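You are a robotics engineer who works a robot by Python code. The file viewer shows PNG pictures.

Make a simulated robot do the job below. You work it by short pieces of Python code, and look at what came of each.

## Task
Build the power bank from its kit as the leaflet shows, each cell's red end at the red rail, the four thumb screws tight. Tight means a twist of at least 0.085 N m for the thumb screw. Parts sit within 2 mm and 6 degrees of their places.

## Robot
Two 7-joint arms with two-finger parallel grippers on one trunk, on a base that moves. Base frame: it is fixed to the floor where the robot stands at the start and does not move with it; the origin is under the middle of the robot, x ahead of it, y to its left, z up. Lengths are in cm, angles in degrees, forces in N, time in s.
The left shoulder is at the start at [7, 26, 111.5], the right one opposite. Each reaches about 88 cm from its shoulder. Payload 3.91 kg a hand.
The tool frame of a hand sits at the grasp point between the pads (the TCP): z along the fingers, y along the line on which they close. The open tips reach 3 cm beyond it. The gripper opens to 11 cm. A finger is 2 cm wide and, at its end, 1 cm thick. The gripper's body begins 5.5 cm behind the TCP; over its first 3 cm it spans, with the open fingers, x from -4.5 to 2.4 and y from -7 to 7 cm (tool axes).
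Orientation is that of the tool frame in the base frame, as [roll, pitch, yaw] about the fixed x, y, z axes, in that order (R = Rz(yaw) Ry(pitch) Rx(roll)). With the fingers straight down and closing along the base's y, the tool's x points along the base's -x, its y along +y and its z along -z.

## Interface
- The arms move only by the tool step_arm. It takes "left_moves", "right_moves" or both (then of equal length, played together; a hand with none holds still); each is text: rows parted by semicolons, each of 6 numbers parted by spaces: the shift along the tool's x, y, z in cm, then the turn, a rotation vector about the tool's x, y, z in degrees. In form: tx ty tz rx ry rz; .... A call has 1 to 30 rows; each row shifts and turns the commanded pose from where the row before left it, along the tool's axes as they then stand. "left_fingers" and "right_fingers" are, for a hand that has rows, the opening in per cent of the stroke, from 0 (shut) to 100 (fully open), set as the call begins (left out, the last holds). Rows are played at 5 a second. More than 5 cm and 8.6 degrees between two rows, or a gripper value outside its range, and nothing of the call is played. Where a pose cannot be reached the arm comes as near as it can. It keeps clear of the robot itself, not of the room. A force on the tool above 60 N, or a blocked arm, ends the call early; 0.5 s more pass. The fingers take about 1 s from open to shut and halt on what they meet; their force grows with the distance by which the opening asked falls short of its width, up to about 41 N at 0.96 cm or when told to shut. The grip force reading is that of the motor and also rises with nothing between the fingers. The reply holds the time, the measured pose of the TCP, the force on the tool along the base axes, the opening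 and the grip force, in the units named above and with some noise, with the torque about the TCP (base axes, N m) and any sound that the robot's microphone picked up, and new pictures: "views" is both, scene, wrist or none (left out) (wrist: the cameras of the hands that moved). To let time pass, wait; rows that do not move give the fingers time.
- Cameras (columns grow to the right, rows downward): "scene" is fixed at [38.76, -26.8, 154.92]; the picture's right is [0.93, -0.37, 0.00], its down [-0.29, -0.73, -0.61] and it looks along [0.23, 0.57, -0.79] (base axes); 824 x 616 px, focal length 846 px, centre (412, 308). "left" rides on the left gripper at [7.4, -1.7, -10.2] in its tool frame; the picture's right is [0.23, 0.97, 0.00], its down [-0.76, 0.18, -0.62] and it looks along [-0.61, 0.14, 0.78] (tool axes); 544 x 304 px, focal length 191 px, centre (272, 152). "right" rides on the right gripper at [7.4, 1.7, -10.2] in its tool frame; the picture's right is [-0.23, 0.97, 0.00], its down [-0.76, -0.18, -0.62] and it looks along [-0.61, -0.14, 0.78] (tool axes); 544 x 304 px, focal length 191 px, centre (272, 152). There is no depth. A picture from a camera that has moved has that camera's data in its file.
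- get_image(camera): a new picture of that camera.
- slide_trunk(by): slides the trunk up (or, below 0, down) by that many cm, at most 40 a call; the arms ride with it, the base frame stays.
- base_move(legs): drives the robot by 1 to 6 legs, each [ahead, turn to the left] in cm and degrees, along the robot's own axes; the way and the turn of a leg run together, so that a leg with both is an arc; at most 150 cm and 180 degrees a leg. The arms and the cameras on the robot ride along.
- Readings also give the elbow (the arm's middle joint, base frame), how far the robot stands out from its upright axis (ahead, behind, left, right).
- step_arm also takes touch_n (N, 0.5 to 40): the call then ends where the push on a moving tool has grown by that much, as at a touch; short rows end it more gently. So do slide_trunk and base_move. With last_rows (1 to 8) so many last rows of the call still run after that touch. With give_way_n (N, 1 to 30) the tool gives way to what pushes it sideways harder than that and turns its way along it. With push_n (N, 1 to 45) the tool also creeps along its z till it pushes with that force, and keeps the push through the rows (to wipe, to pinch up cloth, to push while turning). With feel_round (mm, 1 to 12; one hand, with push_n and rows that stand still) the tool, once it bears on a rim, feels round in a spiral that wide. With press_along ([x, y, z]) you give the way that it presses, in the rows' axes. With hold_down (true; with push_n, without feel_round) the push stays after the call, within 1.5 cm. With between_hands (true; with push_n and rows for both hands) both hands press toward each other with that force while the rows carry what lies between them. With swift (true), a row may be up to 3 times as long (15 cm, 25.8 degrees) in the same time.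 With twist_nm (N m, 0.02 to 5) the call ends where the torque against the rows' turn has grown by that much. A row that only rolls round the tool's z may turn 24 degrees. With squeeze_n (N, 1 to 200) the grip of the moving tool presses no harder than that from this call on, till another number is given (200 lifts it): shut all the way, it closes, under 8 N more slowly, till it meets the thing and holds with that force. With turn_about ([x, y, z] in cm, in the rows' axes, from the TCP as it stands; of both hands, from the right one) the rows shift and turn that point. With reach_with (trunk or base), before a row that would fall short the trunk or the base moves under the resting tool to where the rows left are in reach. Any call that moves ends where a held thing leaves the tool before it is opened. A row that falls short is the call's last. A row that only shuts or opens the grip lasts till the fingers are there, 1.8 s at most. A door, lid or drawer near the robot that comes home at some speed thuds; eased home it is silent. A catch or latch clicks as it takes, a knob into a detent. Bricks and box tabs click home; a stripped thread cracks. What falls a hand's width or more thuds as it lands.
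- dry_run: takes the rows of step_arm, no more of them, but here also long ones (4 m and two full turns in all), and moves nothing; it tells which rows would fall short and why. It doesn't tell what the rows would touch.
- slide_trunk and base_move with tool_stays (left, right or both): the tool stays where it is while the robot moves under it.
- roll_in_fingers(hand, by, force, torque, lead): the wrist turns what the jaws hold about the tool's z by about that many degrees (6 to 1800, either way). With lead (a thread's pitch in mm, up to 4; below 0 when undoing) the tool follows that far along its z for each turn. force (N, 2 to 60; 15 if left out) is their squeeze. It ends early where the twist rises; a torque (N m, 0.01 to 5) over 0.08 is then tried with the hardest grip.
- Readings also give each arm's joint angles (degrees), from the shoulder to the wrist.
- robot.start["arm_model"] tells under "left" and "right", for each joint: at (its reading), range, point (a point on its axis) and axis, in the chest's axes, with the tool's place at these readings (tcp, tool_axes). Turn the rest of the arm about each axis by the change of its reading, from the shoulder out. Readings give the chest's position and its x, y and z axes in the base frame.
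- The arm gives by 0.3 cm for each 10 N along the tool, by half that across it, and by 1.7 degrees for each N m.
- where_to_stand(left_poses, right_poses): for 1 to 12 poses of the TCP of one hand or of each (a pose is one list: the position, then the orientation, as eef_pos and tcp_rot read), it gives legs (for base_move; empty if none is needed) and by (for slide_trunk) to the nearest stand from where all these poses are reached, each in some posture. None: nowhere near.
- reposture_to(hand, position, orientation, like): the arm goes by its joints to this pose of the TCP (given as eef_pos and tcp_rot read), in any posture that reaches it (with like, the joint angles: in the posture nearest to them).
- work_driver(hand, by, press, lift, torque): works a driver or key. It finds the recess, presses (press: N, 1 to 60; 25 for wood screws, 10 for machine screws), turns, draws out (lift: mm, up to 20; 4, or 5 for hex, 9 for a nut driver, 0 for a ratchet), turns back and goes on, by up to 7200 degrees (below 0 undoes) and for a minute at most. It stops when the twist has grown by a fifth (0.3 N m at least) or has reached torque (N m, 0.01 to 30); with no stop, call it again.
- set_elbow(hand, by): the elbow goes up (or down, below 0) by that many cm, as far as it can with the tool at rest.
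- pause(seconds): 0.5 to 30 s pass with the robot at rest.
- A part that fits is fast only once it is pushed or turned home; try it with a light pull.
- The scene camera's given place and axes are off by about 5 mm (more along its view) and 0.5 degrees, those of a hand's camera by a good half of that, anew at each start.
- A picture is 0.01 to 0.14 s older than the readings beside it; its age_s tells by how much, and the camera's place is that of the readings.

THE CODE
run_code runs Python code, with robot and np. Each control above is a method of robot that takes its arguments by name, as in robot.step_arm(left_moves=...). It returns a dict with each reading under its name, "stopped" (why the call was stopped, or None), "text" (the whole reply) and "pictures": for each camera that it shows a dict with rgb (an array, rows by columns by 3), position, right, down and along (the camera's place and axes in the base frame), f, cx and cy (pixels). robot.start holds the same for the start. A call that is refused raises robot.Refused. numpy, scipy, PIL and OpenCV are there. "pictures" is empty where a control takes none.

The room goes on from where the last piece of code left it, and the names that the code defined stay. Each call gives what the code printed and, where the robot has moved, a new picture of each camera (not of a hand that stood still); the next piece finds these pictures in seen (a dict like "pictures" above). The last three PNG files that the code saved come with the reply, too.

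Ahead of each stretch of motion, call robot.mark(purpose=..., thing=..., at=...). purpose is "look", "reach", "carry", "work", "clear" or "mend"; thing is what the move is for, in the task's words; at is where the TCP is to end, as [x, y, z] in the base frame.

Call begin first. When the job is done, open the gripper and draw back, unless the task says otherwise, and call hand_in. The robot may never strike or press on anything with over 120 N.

Request:
begin()

```text
The code runs in /workdir/runs/start0.
time_s: 0.0
left_eef_pos: [40.37, 48.84, 109.04]
left_tcp_rot: [-180.0, 0.0, -180.0]
left_contact_force: [-0.7, 0.0, -0.3]
left_torque: [-0.02, 0.0, -0.02]
left_width: 11.0
left_grasp_force: 0.1
left_joint angles: [-11.8, 134.9, 14.9, 109.2, -71.3, 40.3, 127.1]
left_elbow: [15.56, 52.22, 137.66]
right_eef_pos: [31.56, 2.85, 111.12]
right_tcp_rot: [-179.9, 0.0, 180.0]
right_contact_force: [0.3, -0.2, -0.9]
right_torque: [-0.03, 0.02, -0.03]
right_width: 10.99
right_grasp_force: 0.2
right_joint angles: [131.8, -1.5, -79.2, 112.0, -79.5, 41.5, -148.3]
right_elbow: [34.78, -22.02, 137.13]
trunk travel left (down, up): [-62.5, 31.5]
robot x, y, heading: [-0.17, -0.1, -0.1]
stands out: [45.8, 28.4, 60.5, 32.3]
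chest position: [0.02, 0.1, 111.55]
chest axes: [[1.0, 0.0, -0.0001], [0.0, 1.0, -0.0002], [0.0001, 0.0002, 1.0]]
at 0 s; pictures: scene, right, left
```

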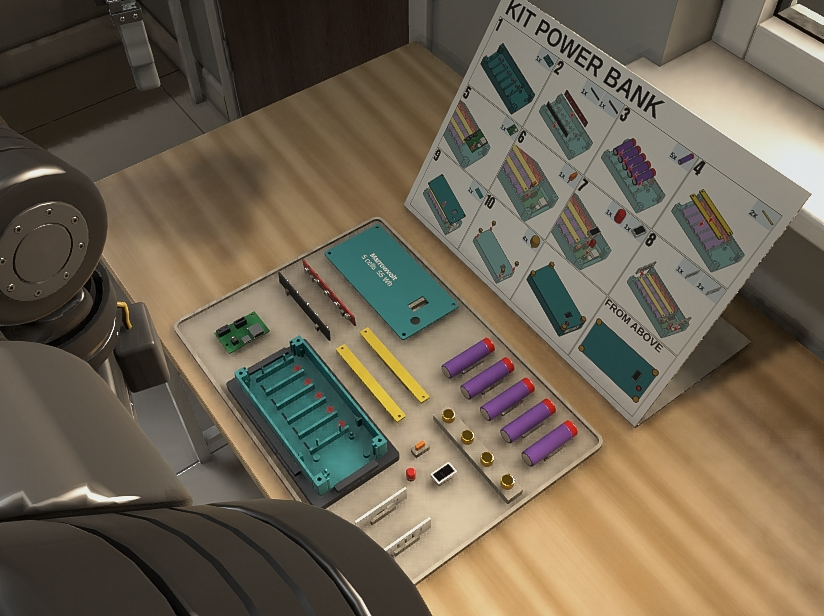

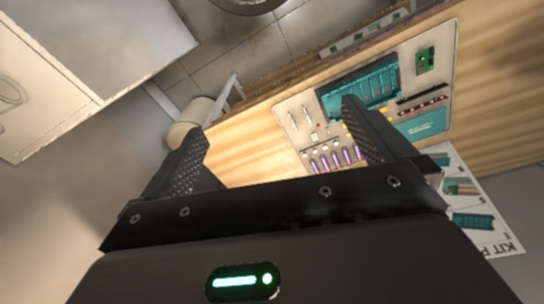

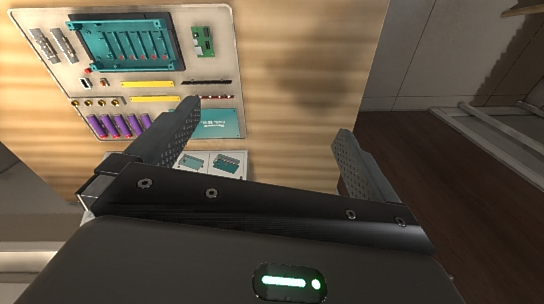

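```python
from PIL import Image
import cv2, os
print(robot.start.keys())
P=robot.start['pictures']
for k,v in P.items():
    print(k,{a:(b if a!='rgb' else b.shape) for a,b in v.items()})
print(robot.start['arm_model'])
def crop(p,box,s,name):
    im=p['rgb'] if isinstance(p,dict) else p
    x0,y0,x1,y1=box
    c=cv2.resize(np.ascontiguousarray(im[y0:y1,x0:x1]),None,fx=s,fy=s,interpolation=cv2.INTER_CUBIC)
    Image.fromarray(c).save(name)
crop(P['scene'],(400,0,824,430),3,'a.png')
crop(P['scene'],(160,200,620,600),3,'b.png')
crop(P['left'],(0,0,272,190),4,'c.png')
```

```text
dict_keys(['stopped', 'text', 'time_s', 'left_eef_pos', 'left_tcp_rot', 'left_contact_force', 'left_torque', 'left_width', 'left_grasp_force', 'left_joint angles', 'left_elbow', 'right_eef_pos', 'right_tcp_rot', 'right_contact_force', 'right_torque', 'right_width', 'right_grasp_force', 'right_joint angles', 'right_elbow', 'trunk travel left (down, up)', 'robot x, y, heading', 'stands out', 'chest position', 'chest axes', 'pictures', 'arm_model'])
scene {'position': array([ 38.76, -26.8 , 154.92]), 'right': array([ 0.9278, -0.3732,  0.    ]), 'down': array([-0.2943, -0.7316, -0.615 ]), 'along': array([ 0.2295,  0.5705, -0.7886]), 'f': 846.2, 'cx': 412.0, 'cy': 308.0, 'age_s': 0.039, 'rgb': (616, 824, 3)}
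right {'position': array([ 24.16,   4.63, 121.42]), 'right': array([ 0.2268,  0.974 , -0.0024]), 'down': array([ 0.7616, -0.1759,  0.6237]), 'along': array([ 0.607 , -0.1432, -0.7817]), 'f': 191.2, 'cx': 272.0, 'cy': 152.0, 'age_s': 0.039, 'rgb': (304, 544, 3)}
left {'position': array([ 33.03,  46.94, 119.17]), 'right': array([-2.267e-01,  9.740e-01,  5.000e-04]), 'down': array([0.7619, 0.1771, 0.623 ]), 'along': array([ 0.6067,  0.1415, -0.7822]), 'f': 191.2, 'cx': 272.0, 'cy': 152.0, 'age_s': 0.02, 'rgb': (304, 544, 3)}
{'left': {'at': [-11.77, 134.93, 14.94, 109.23, -71.26, 40.25, 127.11], 'range': [[-66.0, 170.0], [-23.0, 147.0], [-147.0, 147.0], [2.0, 144.0], [-84.0, 84.0], [-115.0, 115.0], [-172.0, 172.0]], 'point': [[6.99, 18.75, 0.01], [6.99, 25.99, 0.01], [8.62, 34.03, 7.86], [15.48, 52.21, 26.13], [37.35, 44.7, 22.44], [40.37, 48.7, 16.53], [40.38, 48.71, 11.03]], 'axis': [[0.0, -1.0, -0.0002], [0.979, 0.0, -0.2038], [-0.144, -0.7078, -0.6916], [0.1129, 0.6825, -0.7221], [-0.4597, -0.6084, -0.6469], [-0.7979, 0.6028, 0.0001], [-0.0006, -0.0009, 1.0]], 'slides': [False, False, False, False, False, False, False], 'tcp': [40.38, 48.72, -2.47], 'tool_axes': [[-1.0, -0.0006, -0.0006], [-0.0006, 1.0, 0.0009], [0.0006, 0.0009, -1.0]]}, 'right': {'at': [131.76, -1.51, -79.24, 112.03, -79.49, 41.51, -148.31], 'range': [[-66.0, 170.0], [-23.0, 147.0], [-147.0, 147.0], [2.0, 144.0], [-84.0, 84.0], [-115.0, 115.0], [-172.0, 172.0]], 'point': [[6.99, -18.8, 0.0], [6.99, -26.04, 0.0], [15.45, -25.74, 7.56], [34.75, -22.0, 25.58], [27.15, 0.11, 24.47], [31.52, 2.81, 18.67], [31.53, 2.81, 13.17]], 'axis': [[0.0, -1.0, -0.0002], [0.6661, 0.0002, -0.7458], [0.7456, 0.0262, 0.6659], [-0.6508, -0.1868, 0.7359], [0.6372, 0.3927, 0.6631], [-0.5247, 0.8513, 0.0001], [0.0004, 0.0004,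 -1.0]], 'slides': [False, False, False, False, False, False, False], 'tcp': [31.53, 2.82, -0.33], 'tool_axes': [[-1.0, 0.0007, -0.0004], [0.0007, 1.0, 0.0004], [0.0004, 0.0004, -1.0]]}}
at 0 s; pictures: a.png, b.png, c.png
```

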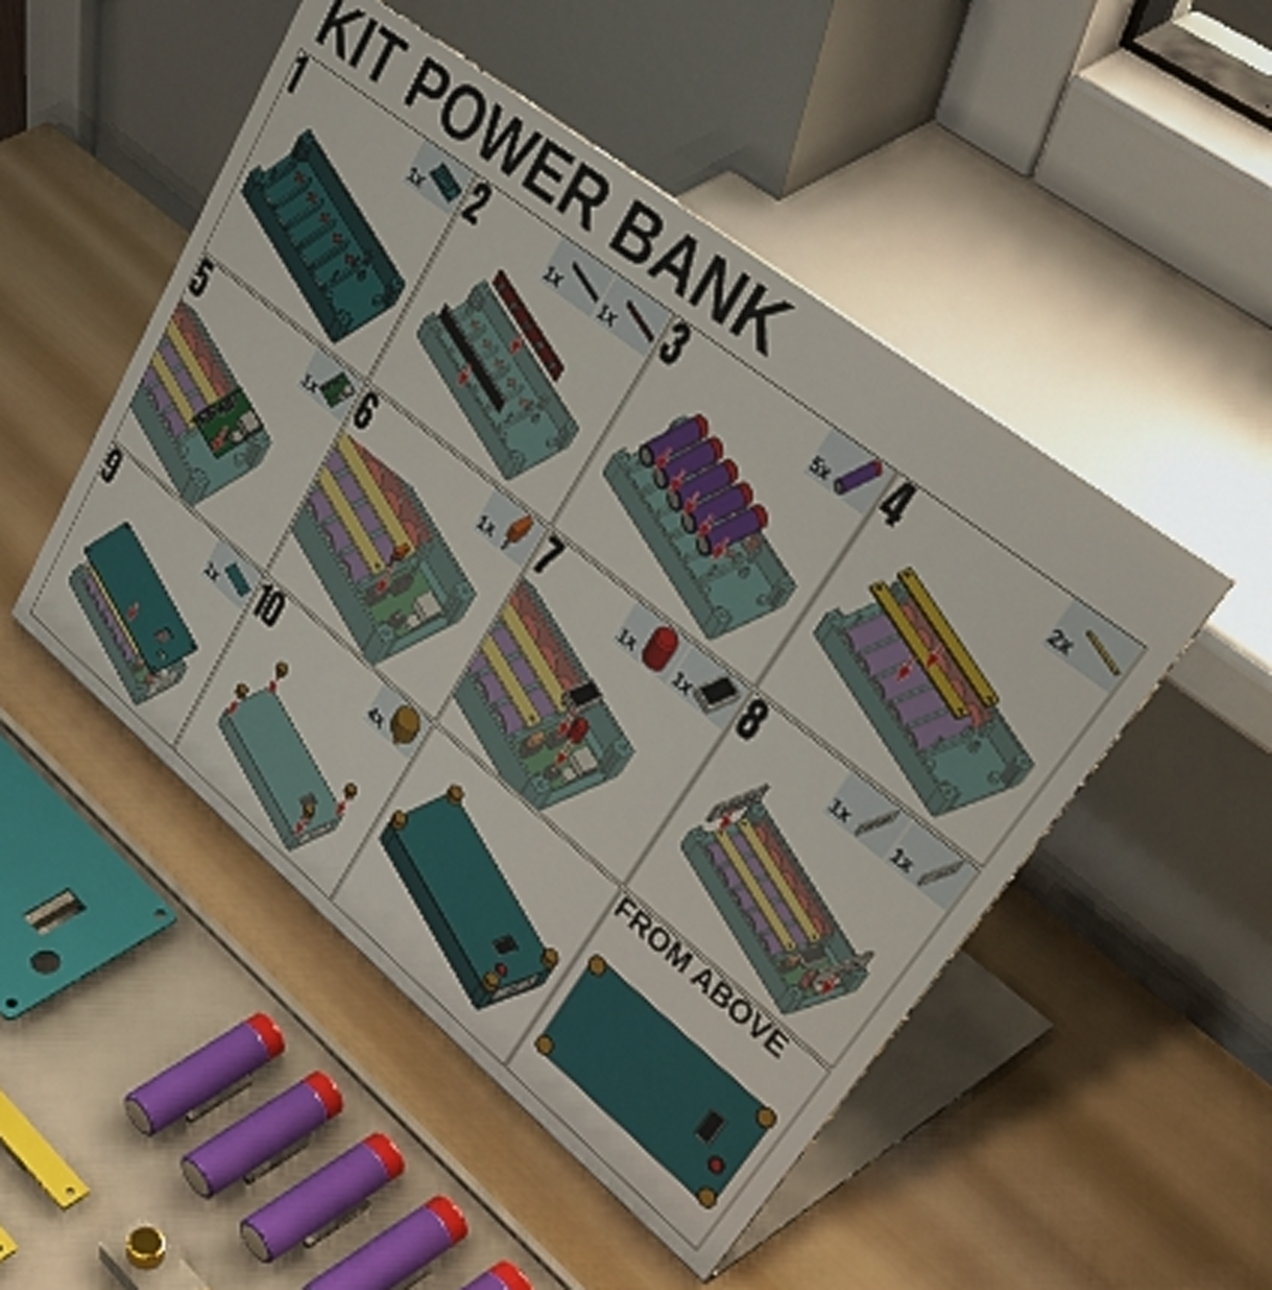

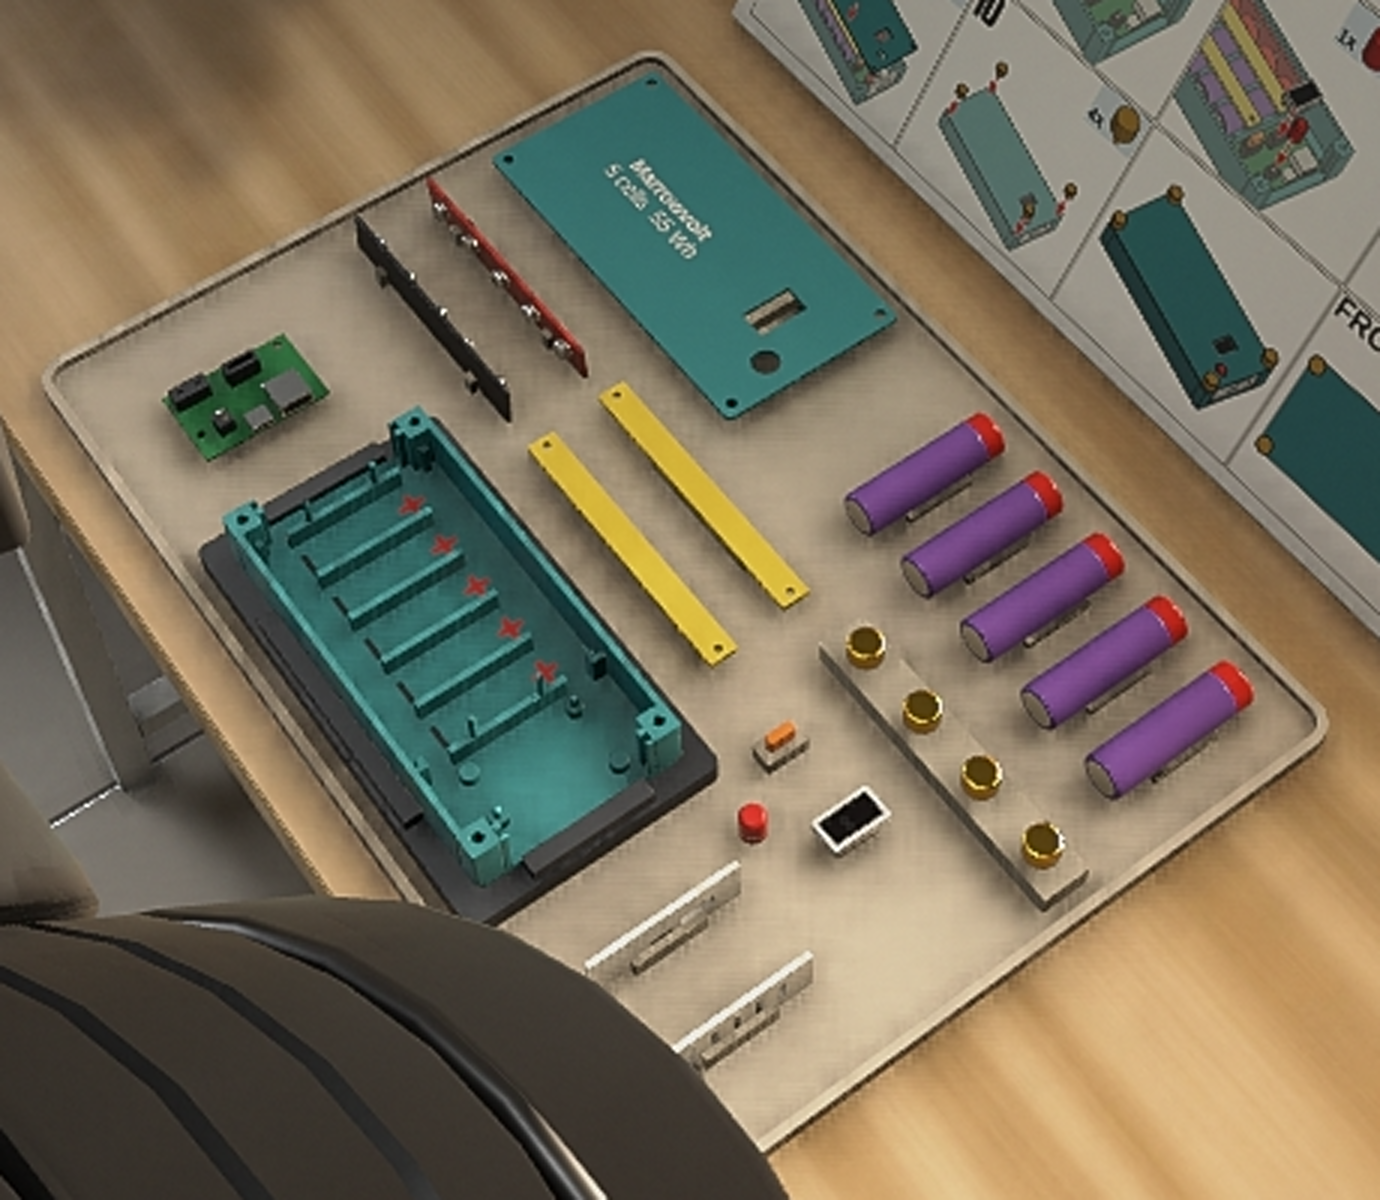

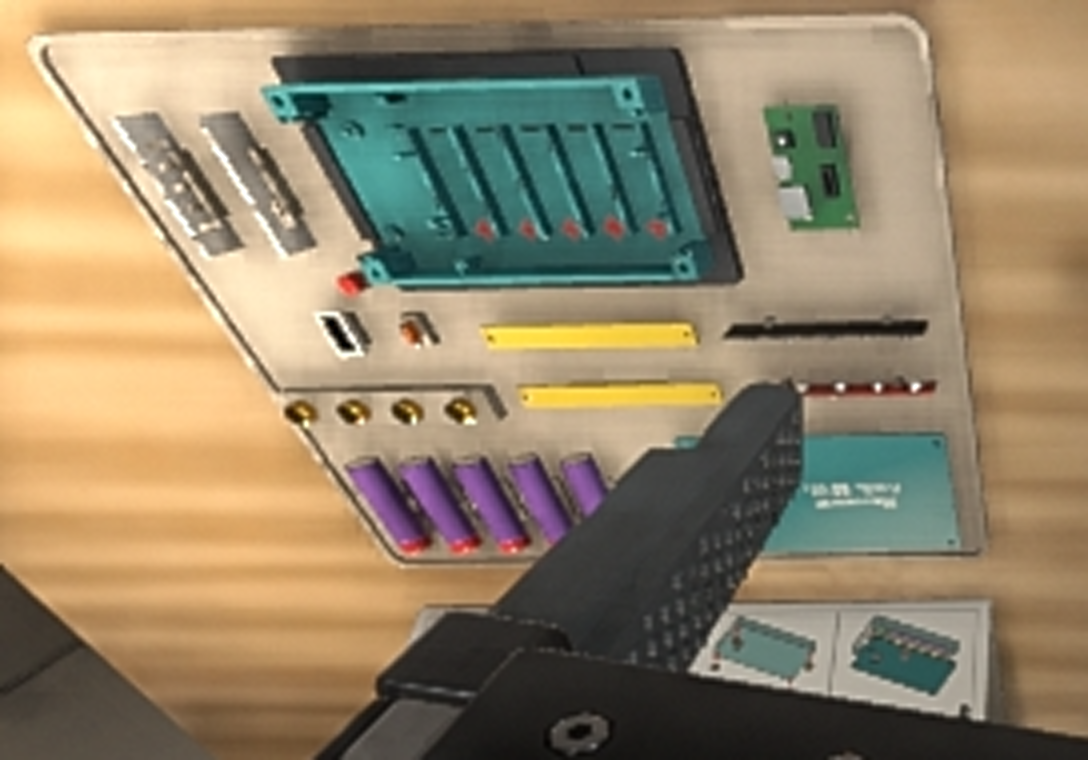

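```python
def grab(cam,n=6):
    ims=[];p=None
    for i in range(n):
        r=robot.get_image(camera=cam)
        p=r['pictures'][cam]; ims.append(p['rgb'].astype(np.float32))
    q=dict(p); q['rgb']=np.clip(np.mean(ims,0)+0.5,0,255).astype(np.uint8); q['rgbf']=np.mean(ims,0)
    return q
S0=grab('scene',12); L0=grab('left',8); R0=grab('right',8)
src=np.float32([[400+301/3,49/3],[400+1146/3,648/3],[400+697/3,1248/3],[400+31/3,612/3]])
W,H=2000,1500
M=cv2.getPerspectiveTransform(src,np.float32([[0,0],[W,0],[W,H],[0,H]]))
leaf=cv2.warpPerspective(S0['rgb'],M,(W,H),flags=cv2.INTER_LANCZOS4)
leaf=np.clip((leaf/255.)**0.9*255*1.5,0,255).astype(np.uint8)
Image.fromarray(leaf[:1000,:1000]).resize((1400,1400),Image.LANCZOS).save('a.png')
Image.fromarray(leaf[:1000,1000:]).resize((1400,1400),Image.LANCZOS).save('b.png')
Image.fromarray(leaf[1000:,:]).save('c.png')
```

```text
at 0 s; pictures: a.png, b.png, c.png
```

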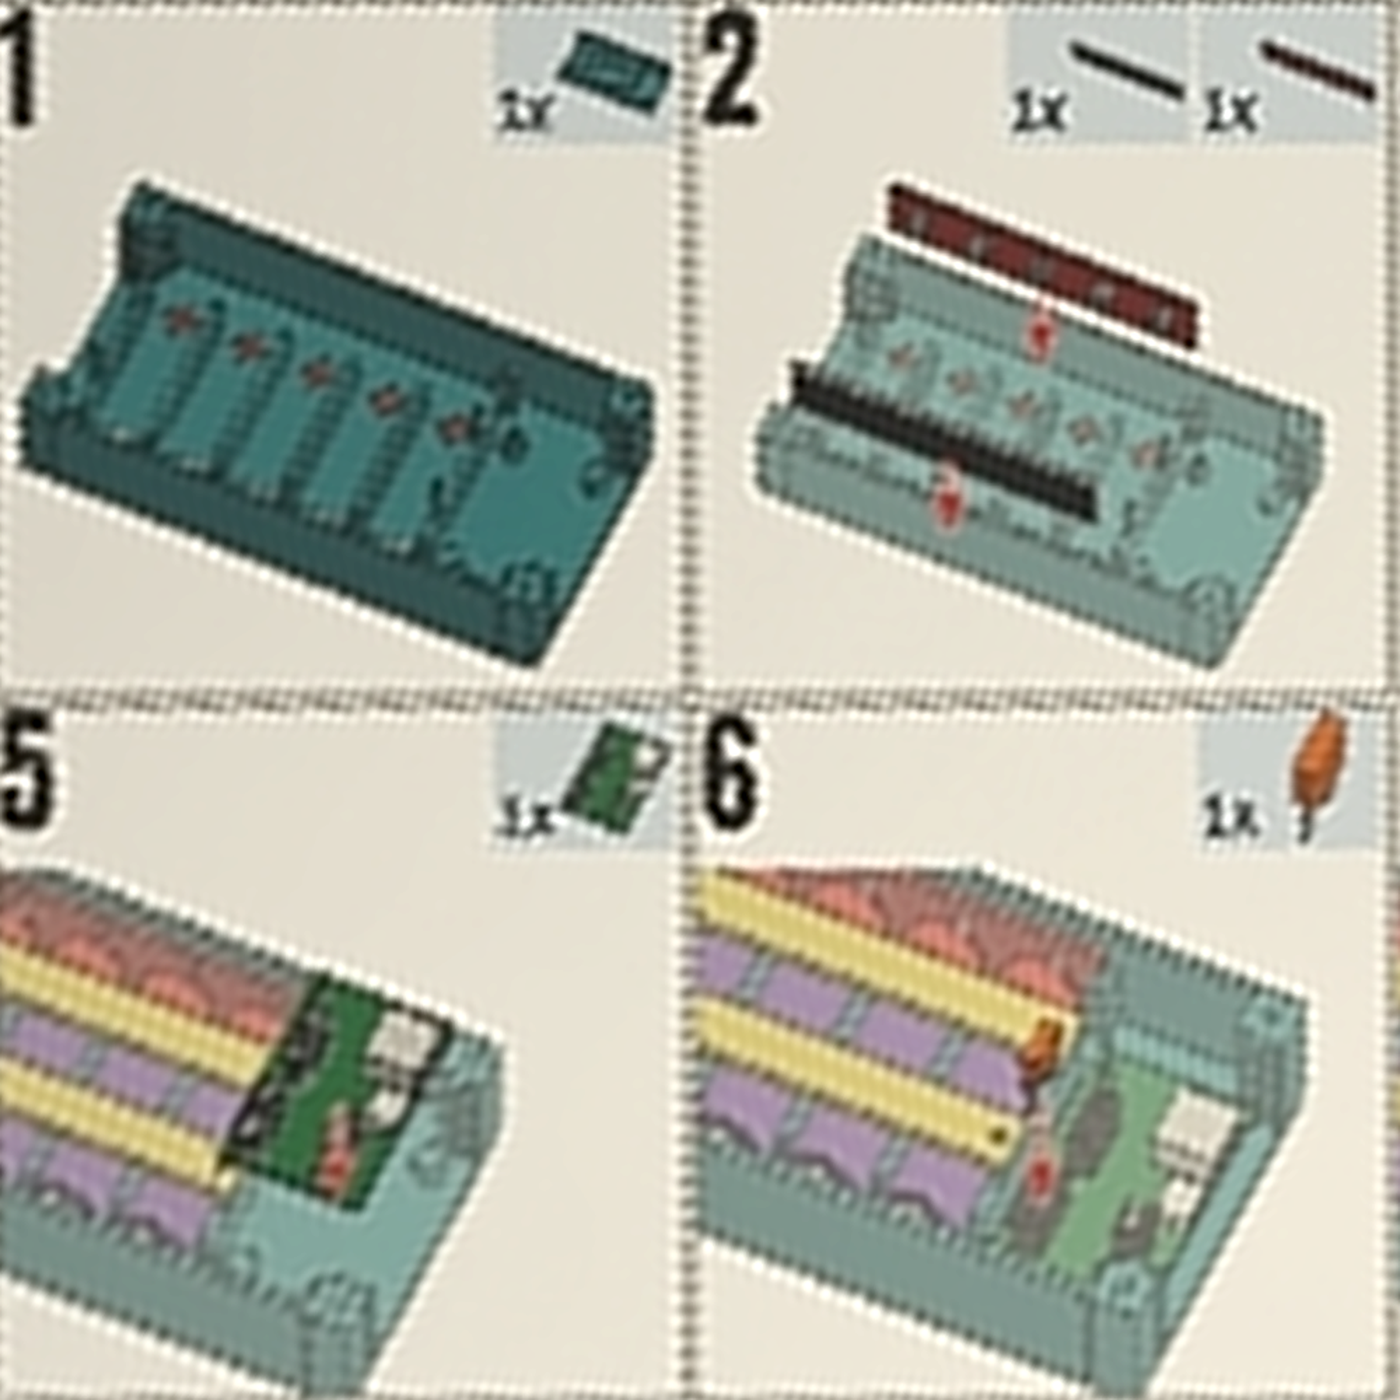

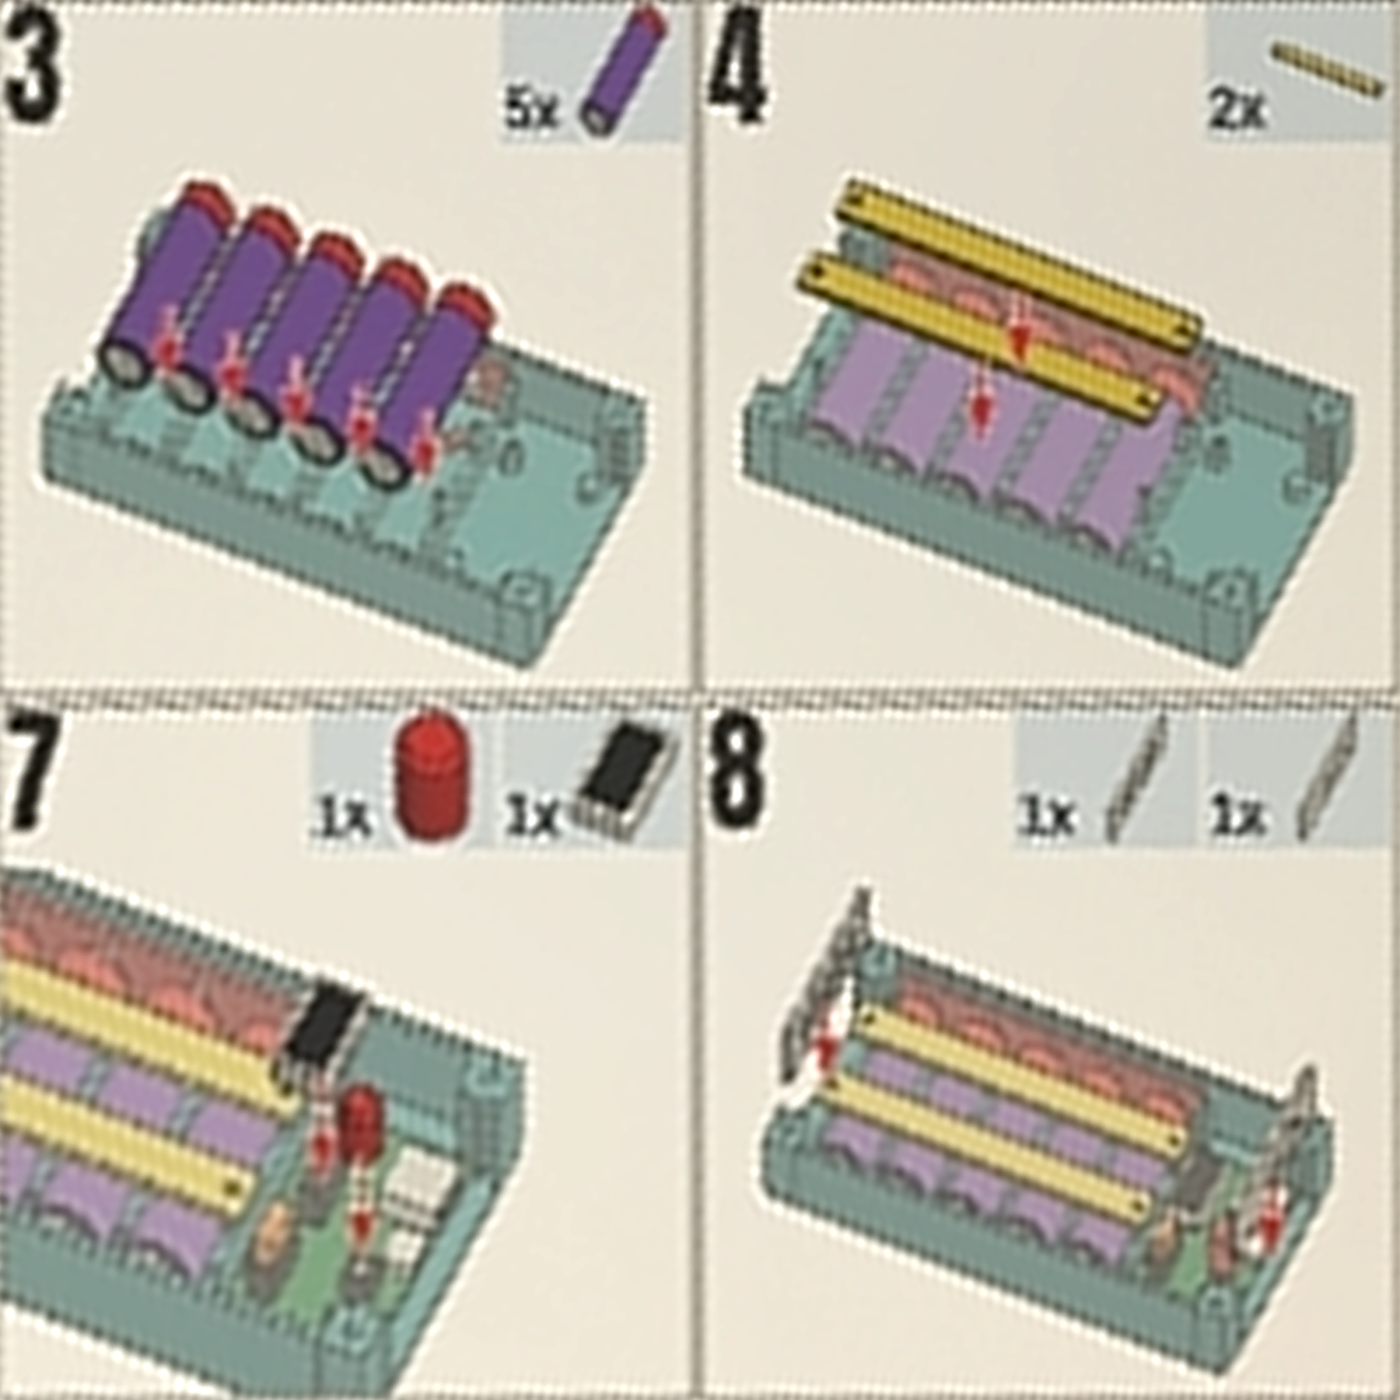

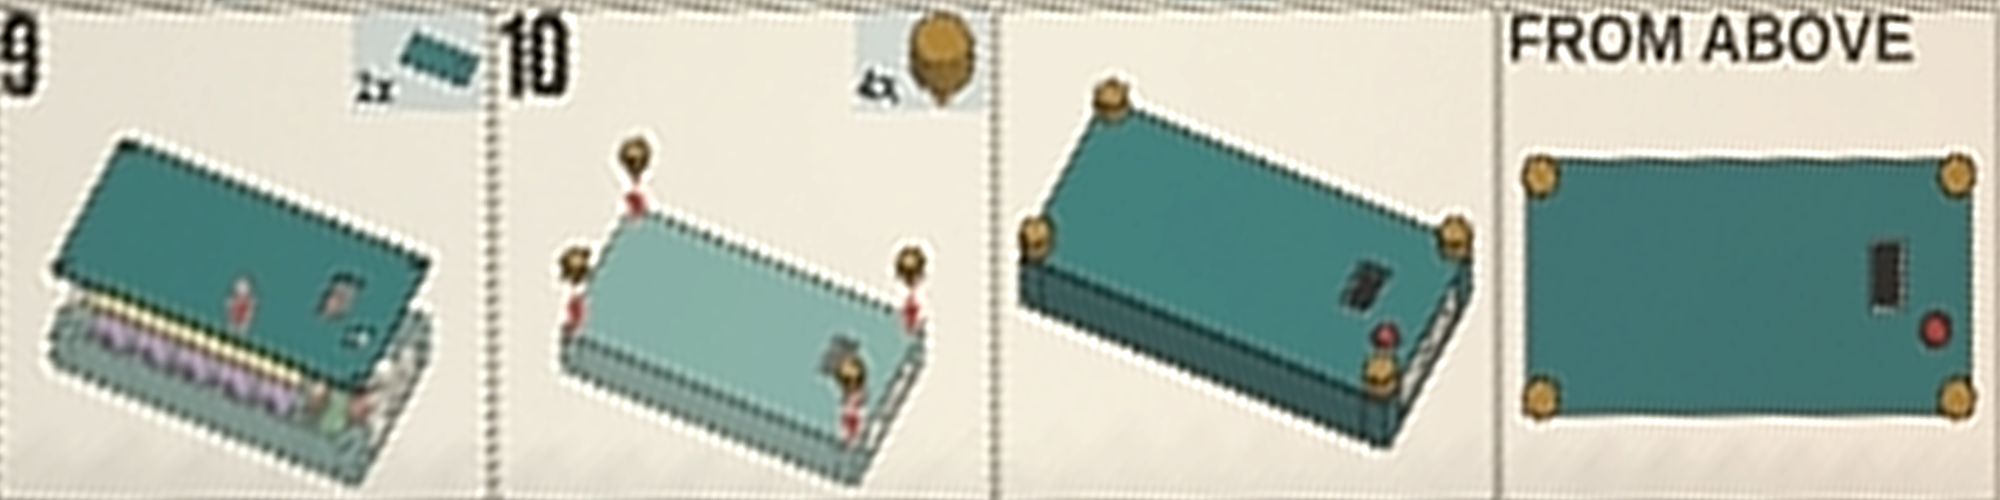

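```python
from scipy.spatial.transform import Rotation as Rot
from scipy.optimize import least_squares
from PIL import ImageDraw, ImageFont
np.set_printoptions(precision=3,suppress=True,linewidth=160)
def zoom(p,box,s,name,gain=1.0,gam=1.0,step=10,pts=None):
    im=p['rgb'] if isinstance(p,dict) else p
    x0,y0,x1,y1=box
    c=cv2.resize(np.ascontiguousarray(im[y0:y1,x0:x1]),None,fx=s,fy=s,interpolation=cv2.INTER_LANCZOS4)
    c=np.clip((c/255.)**gam*255*gain,0,255).astype(np.uint8)
    I=Image.fromarray(c); d=ImageDraw.Draw(I)
    # pixel coordinate u: left edge of pixel i is i (centre i+0.5)
    for x in range((x0//step+1)*step,x1,step):
        d.line([((x-x0)*s,0),((x-x0)*s,8)],fill=(255,255,0)); d.text(((x-x0)*s+2,8),str(x),fill=(255,255,0))
    for y in range((y0//step+1)*step,y1,step):
        d.line([(0,(y-y0)*s),(8,(y-y0)*s)],fill=(255,255,0)); d.text((10,(y-y0)*s-5),str(y),fill=(255,255,0))
    if pts is not None:
        for q in pts:
            u,v=(q[0]-x0)*s,(q[1]-y0)*s
            d.line([(u-5,v),(u+5,v)],fill=(255,0,255)); d.line([(u,v-5),(u,v+5)],fill=(255,0,255))
    if name: I.save(name)
    return I
zoom(S0,(220,325,410,510),8,'a.png',1.2,0.8)
zoom(S0,(205,250,365,365),9,'b.png',1.1,0.8)
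zoom(S0,(345,400,535,565),8,'c.png',1.0,1.0)
```

```text
at 0 s; pictures: a.png, b.png, c.png
```

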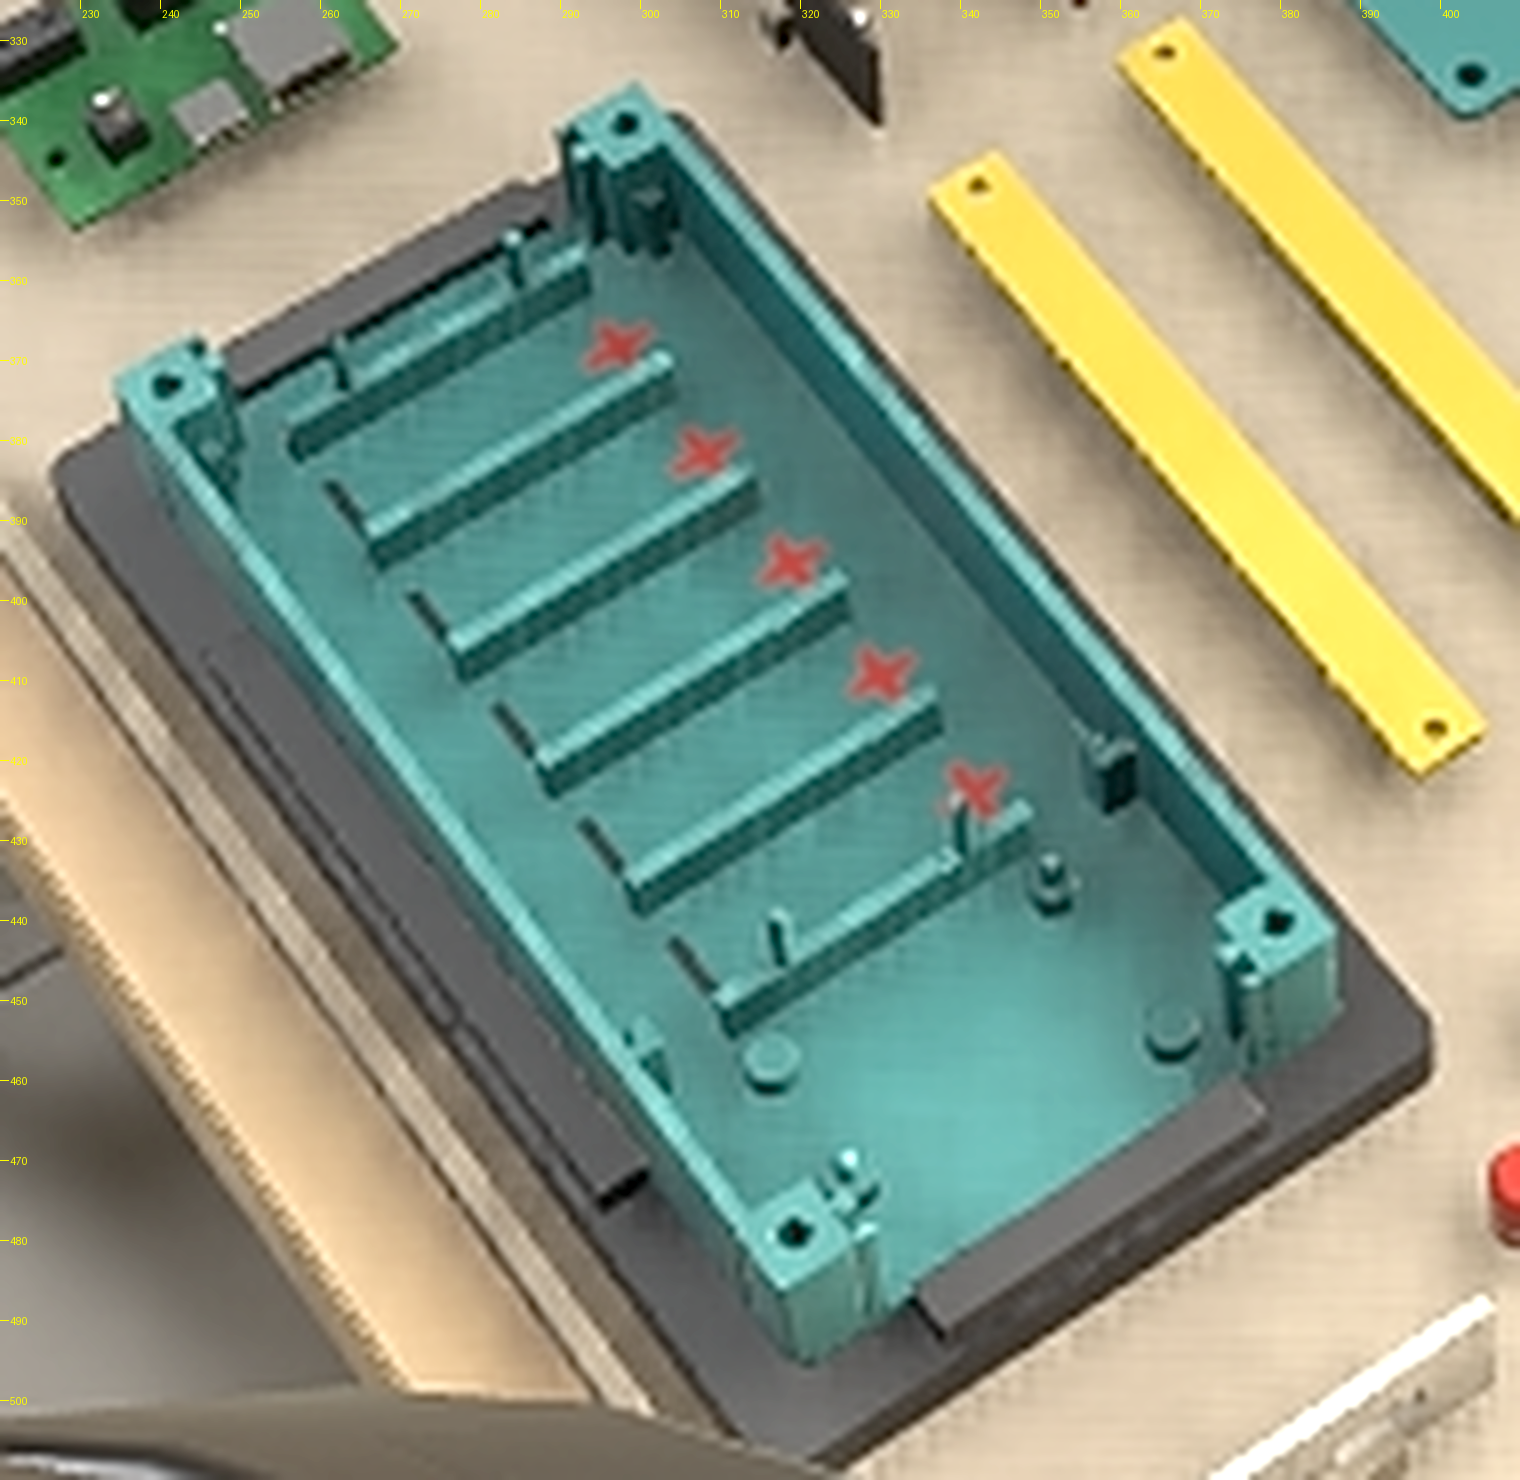

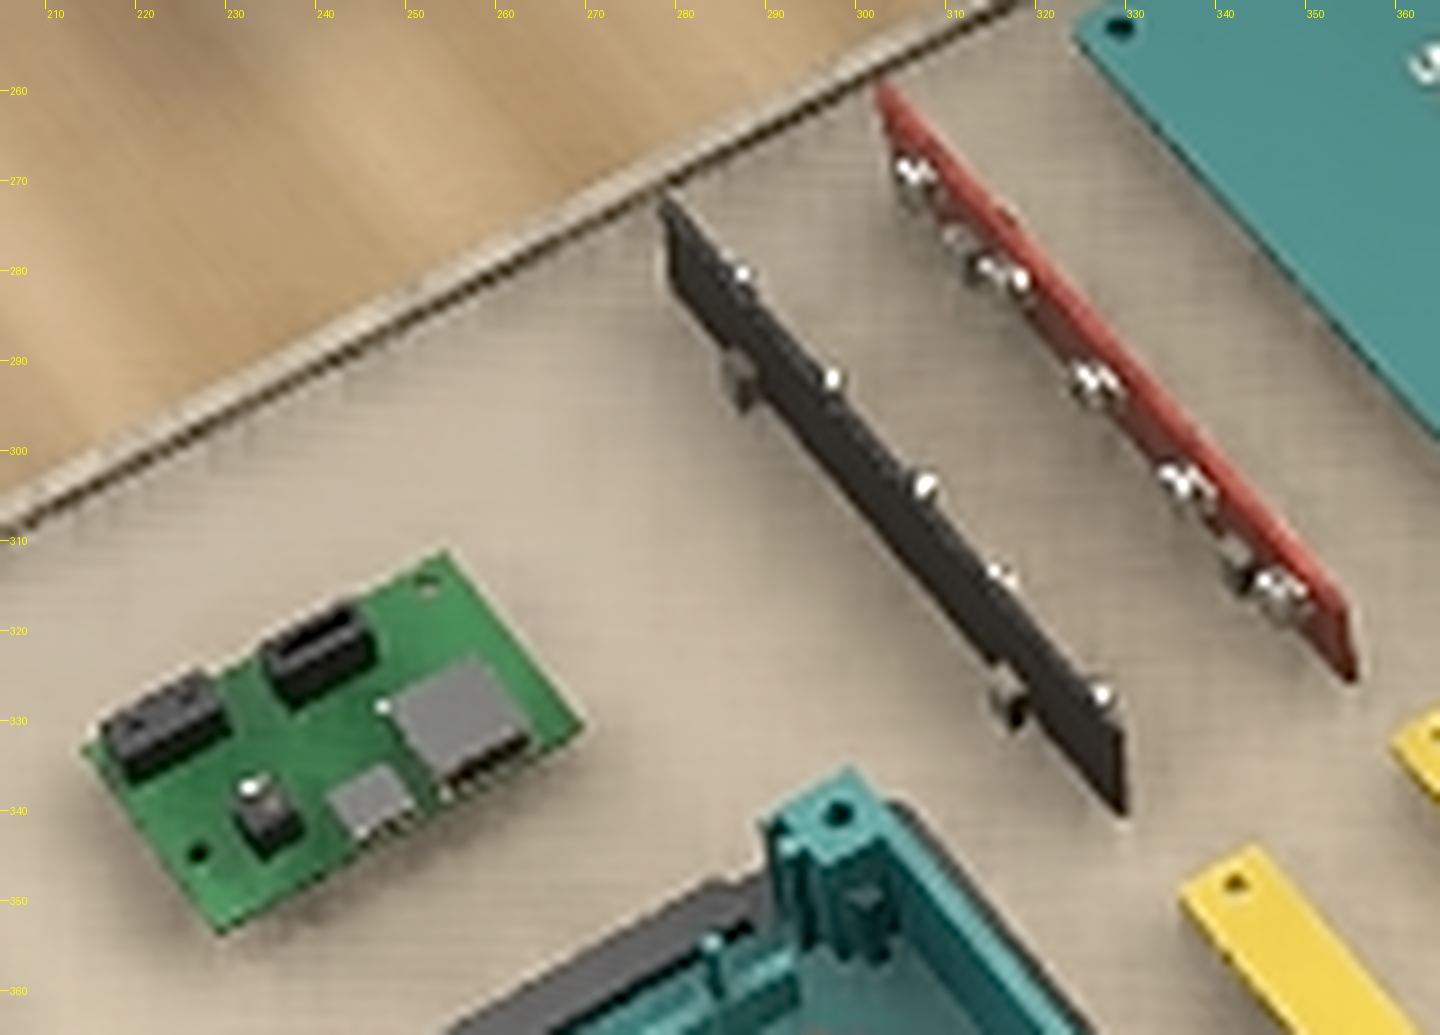

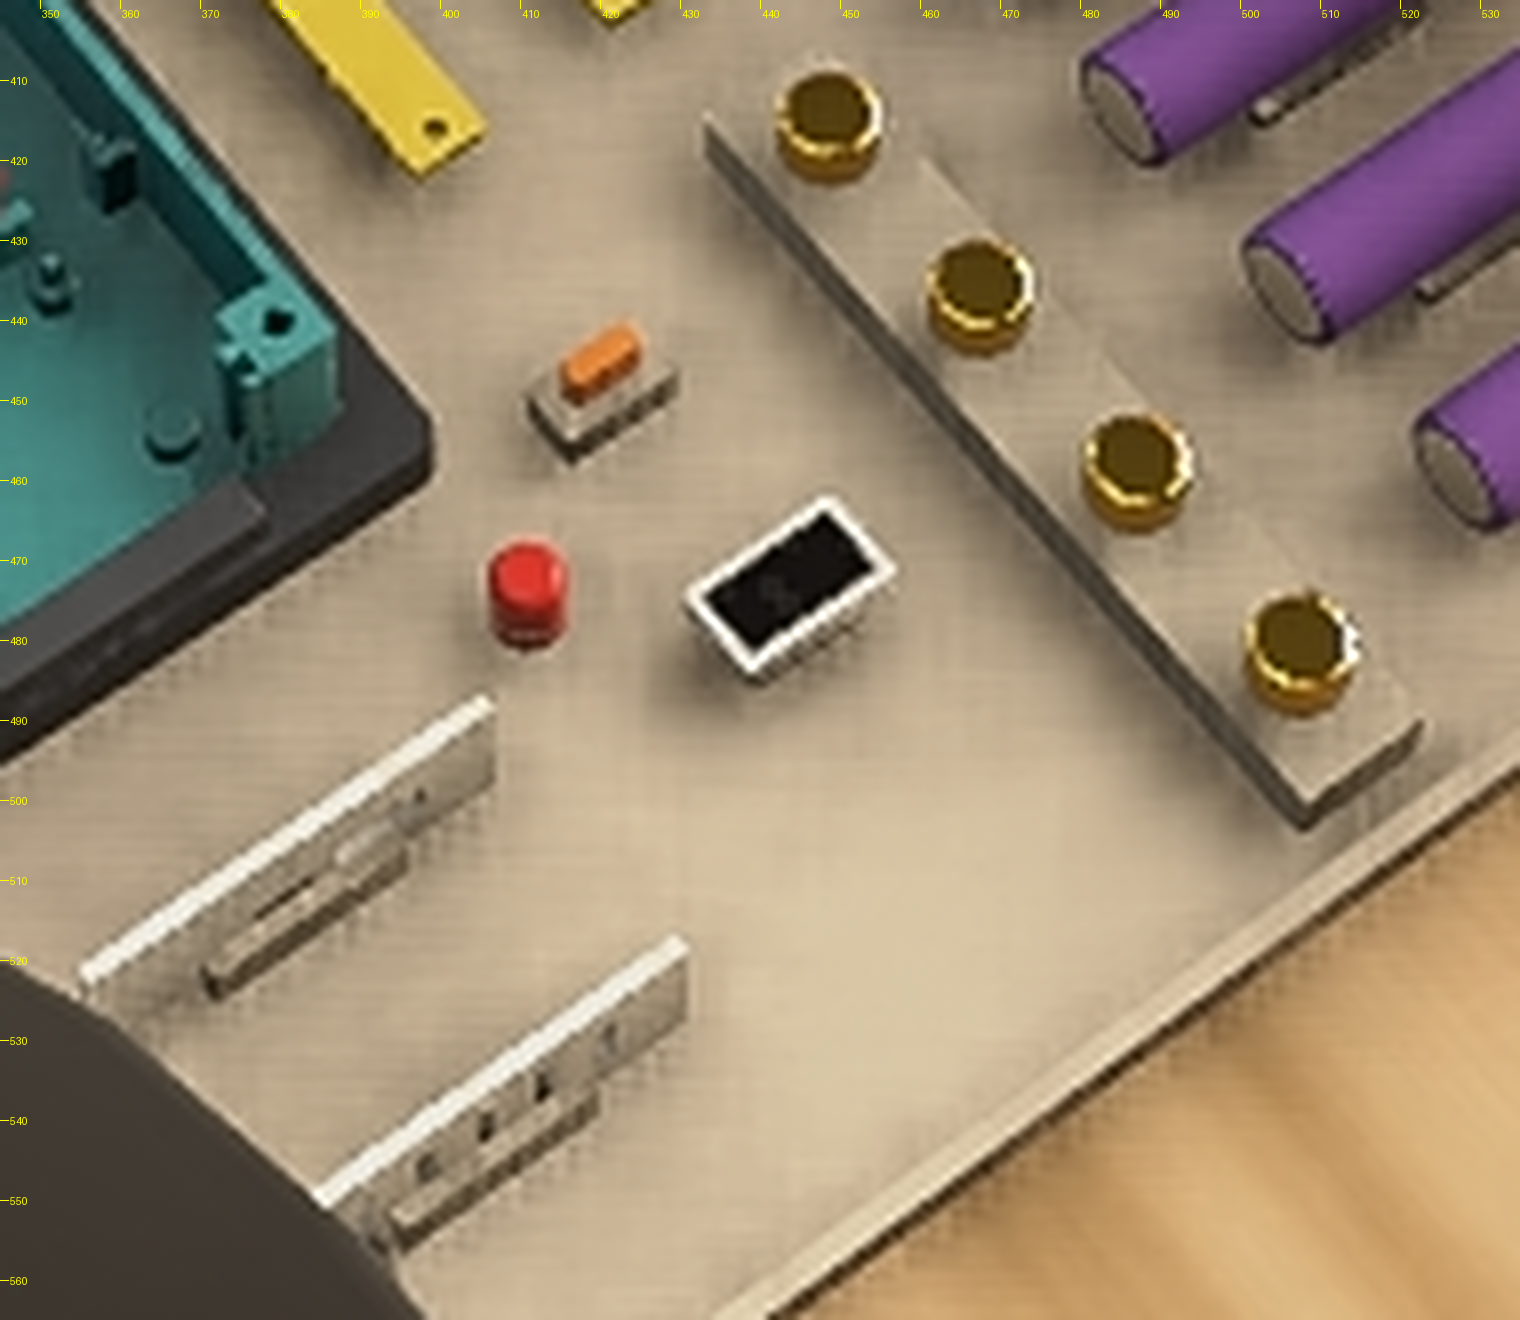

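```python
zoom(L0,(20,5,140,145),10,'a.png',1.0,0.9)
zoom(L0,(125,5,255,145),10,'b.png',1.0,0.9)
zoom(R0,(270,20,460,180),8,'c.png',1.0,1.0)
```

```text
at 0 s; pictures: a.png, b.png, c.png
```

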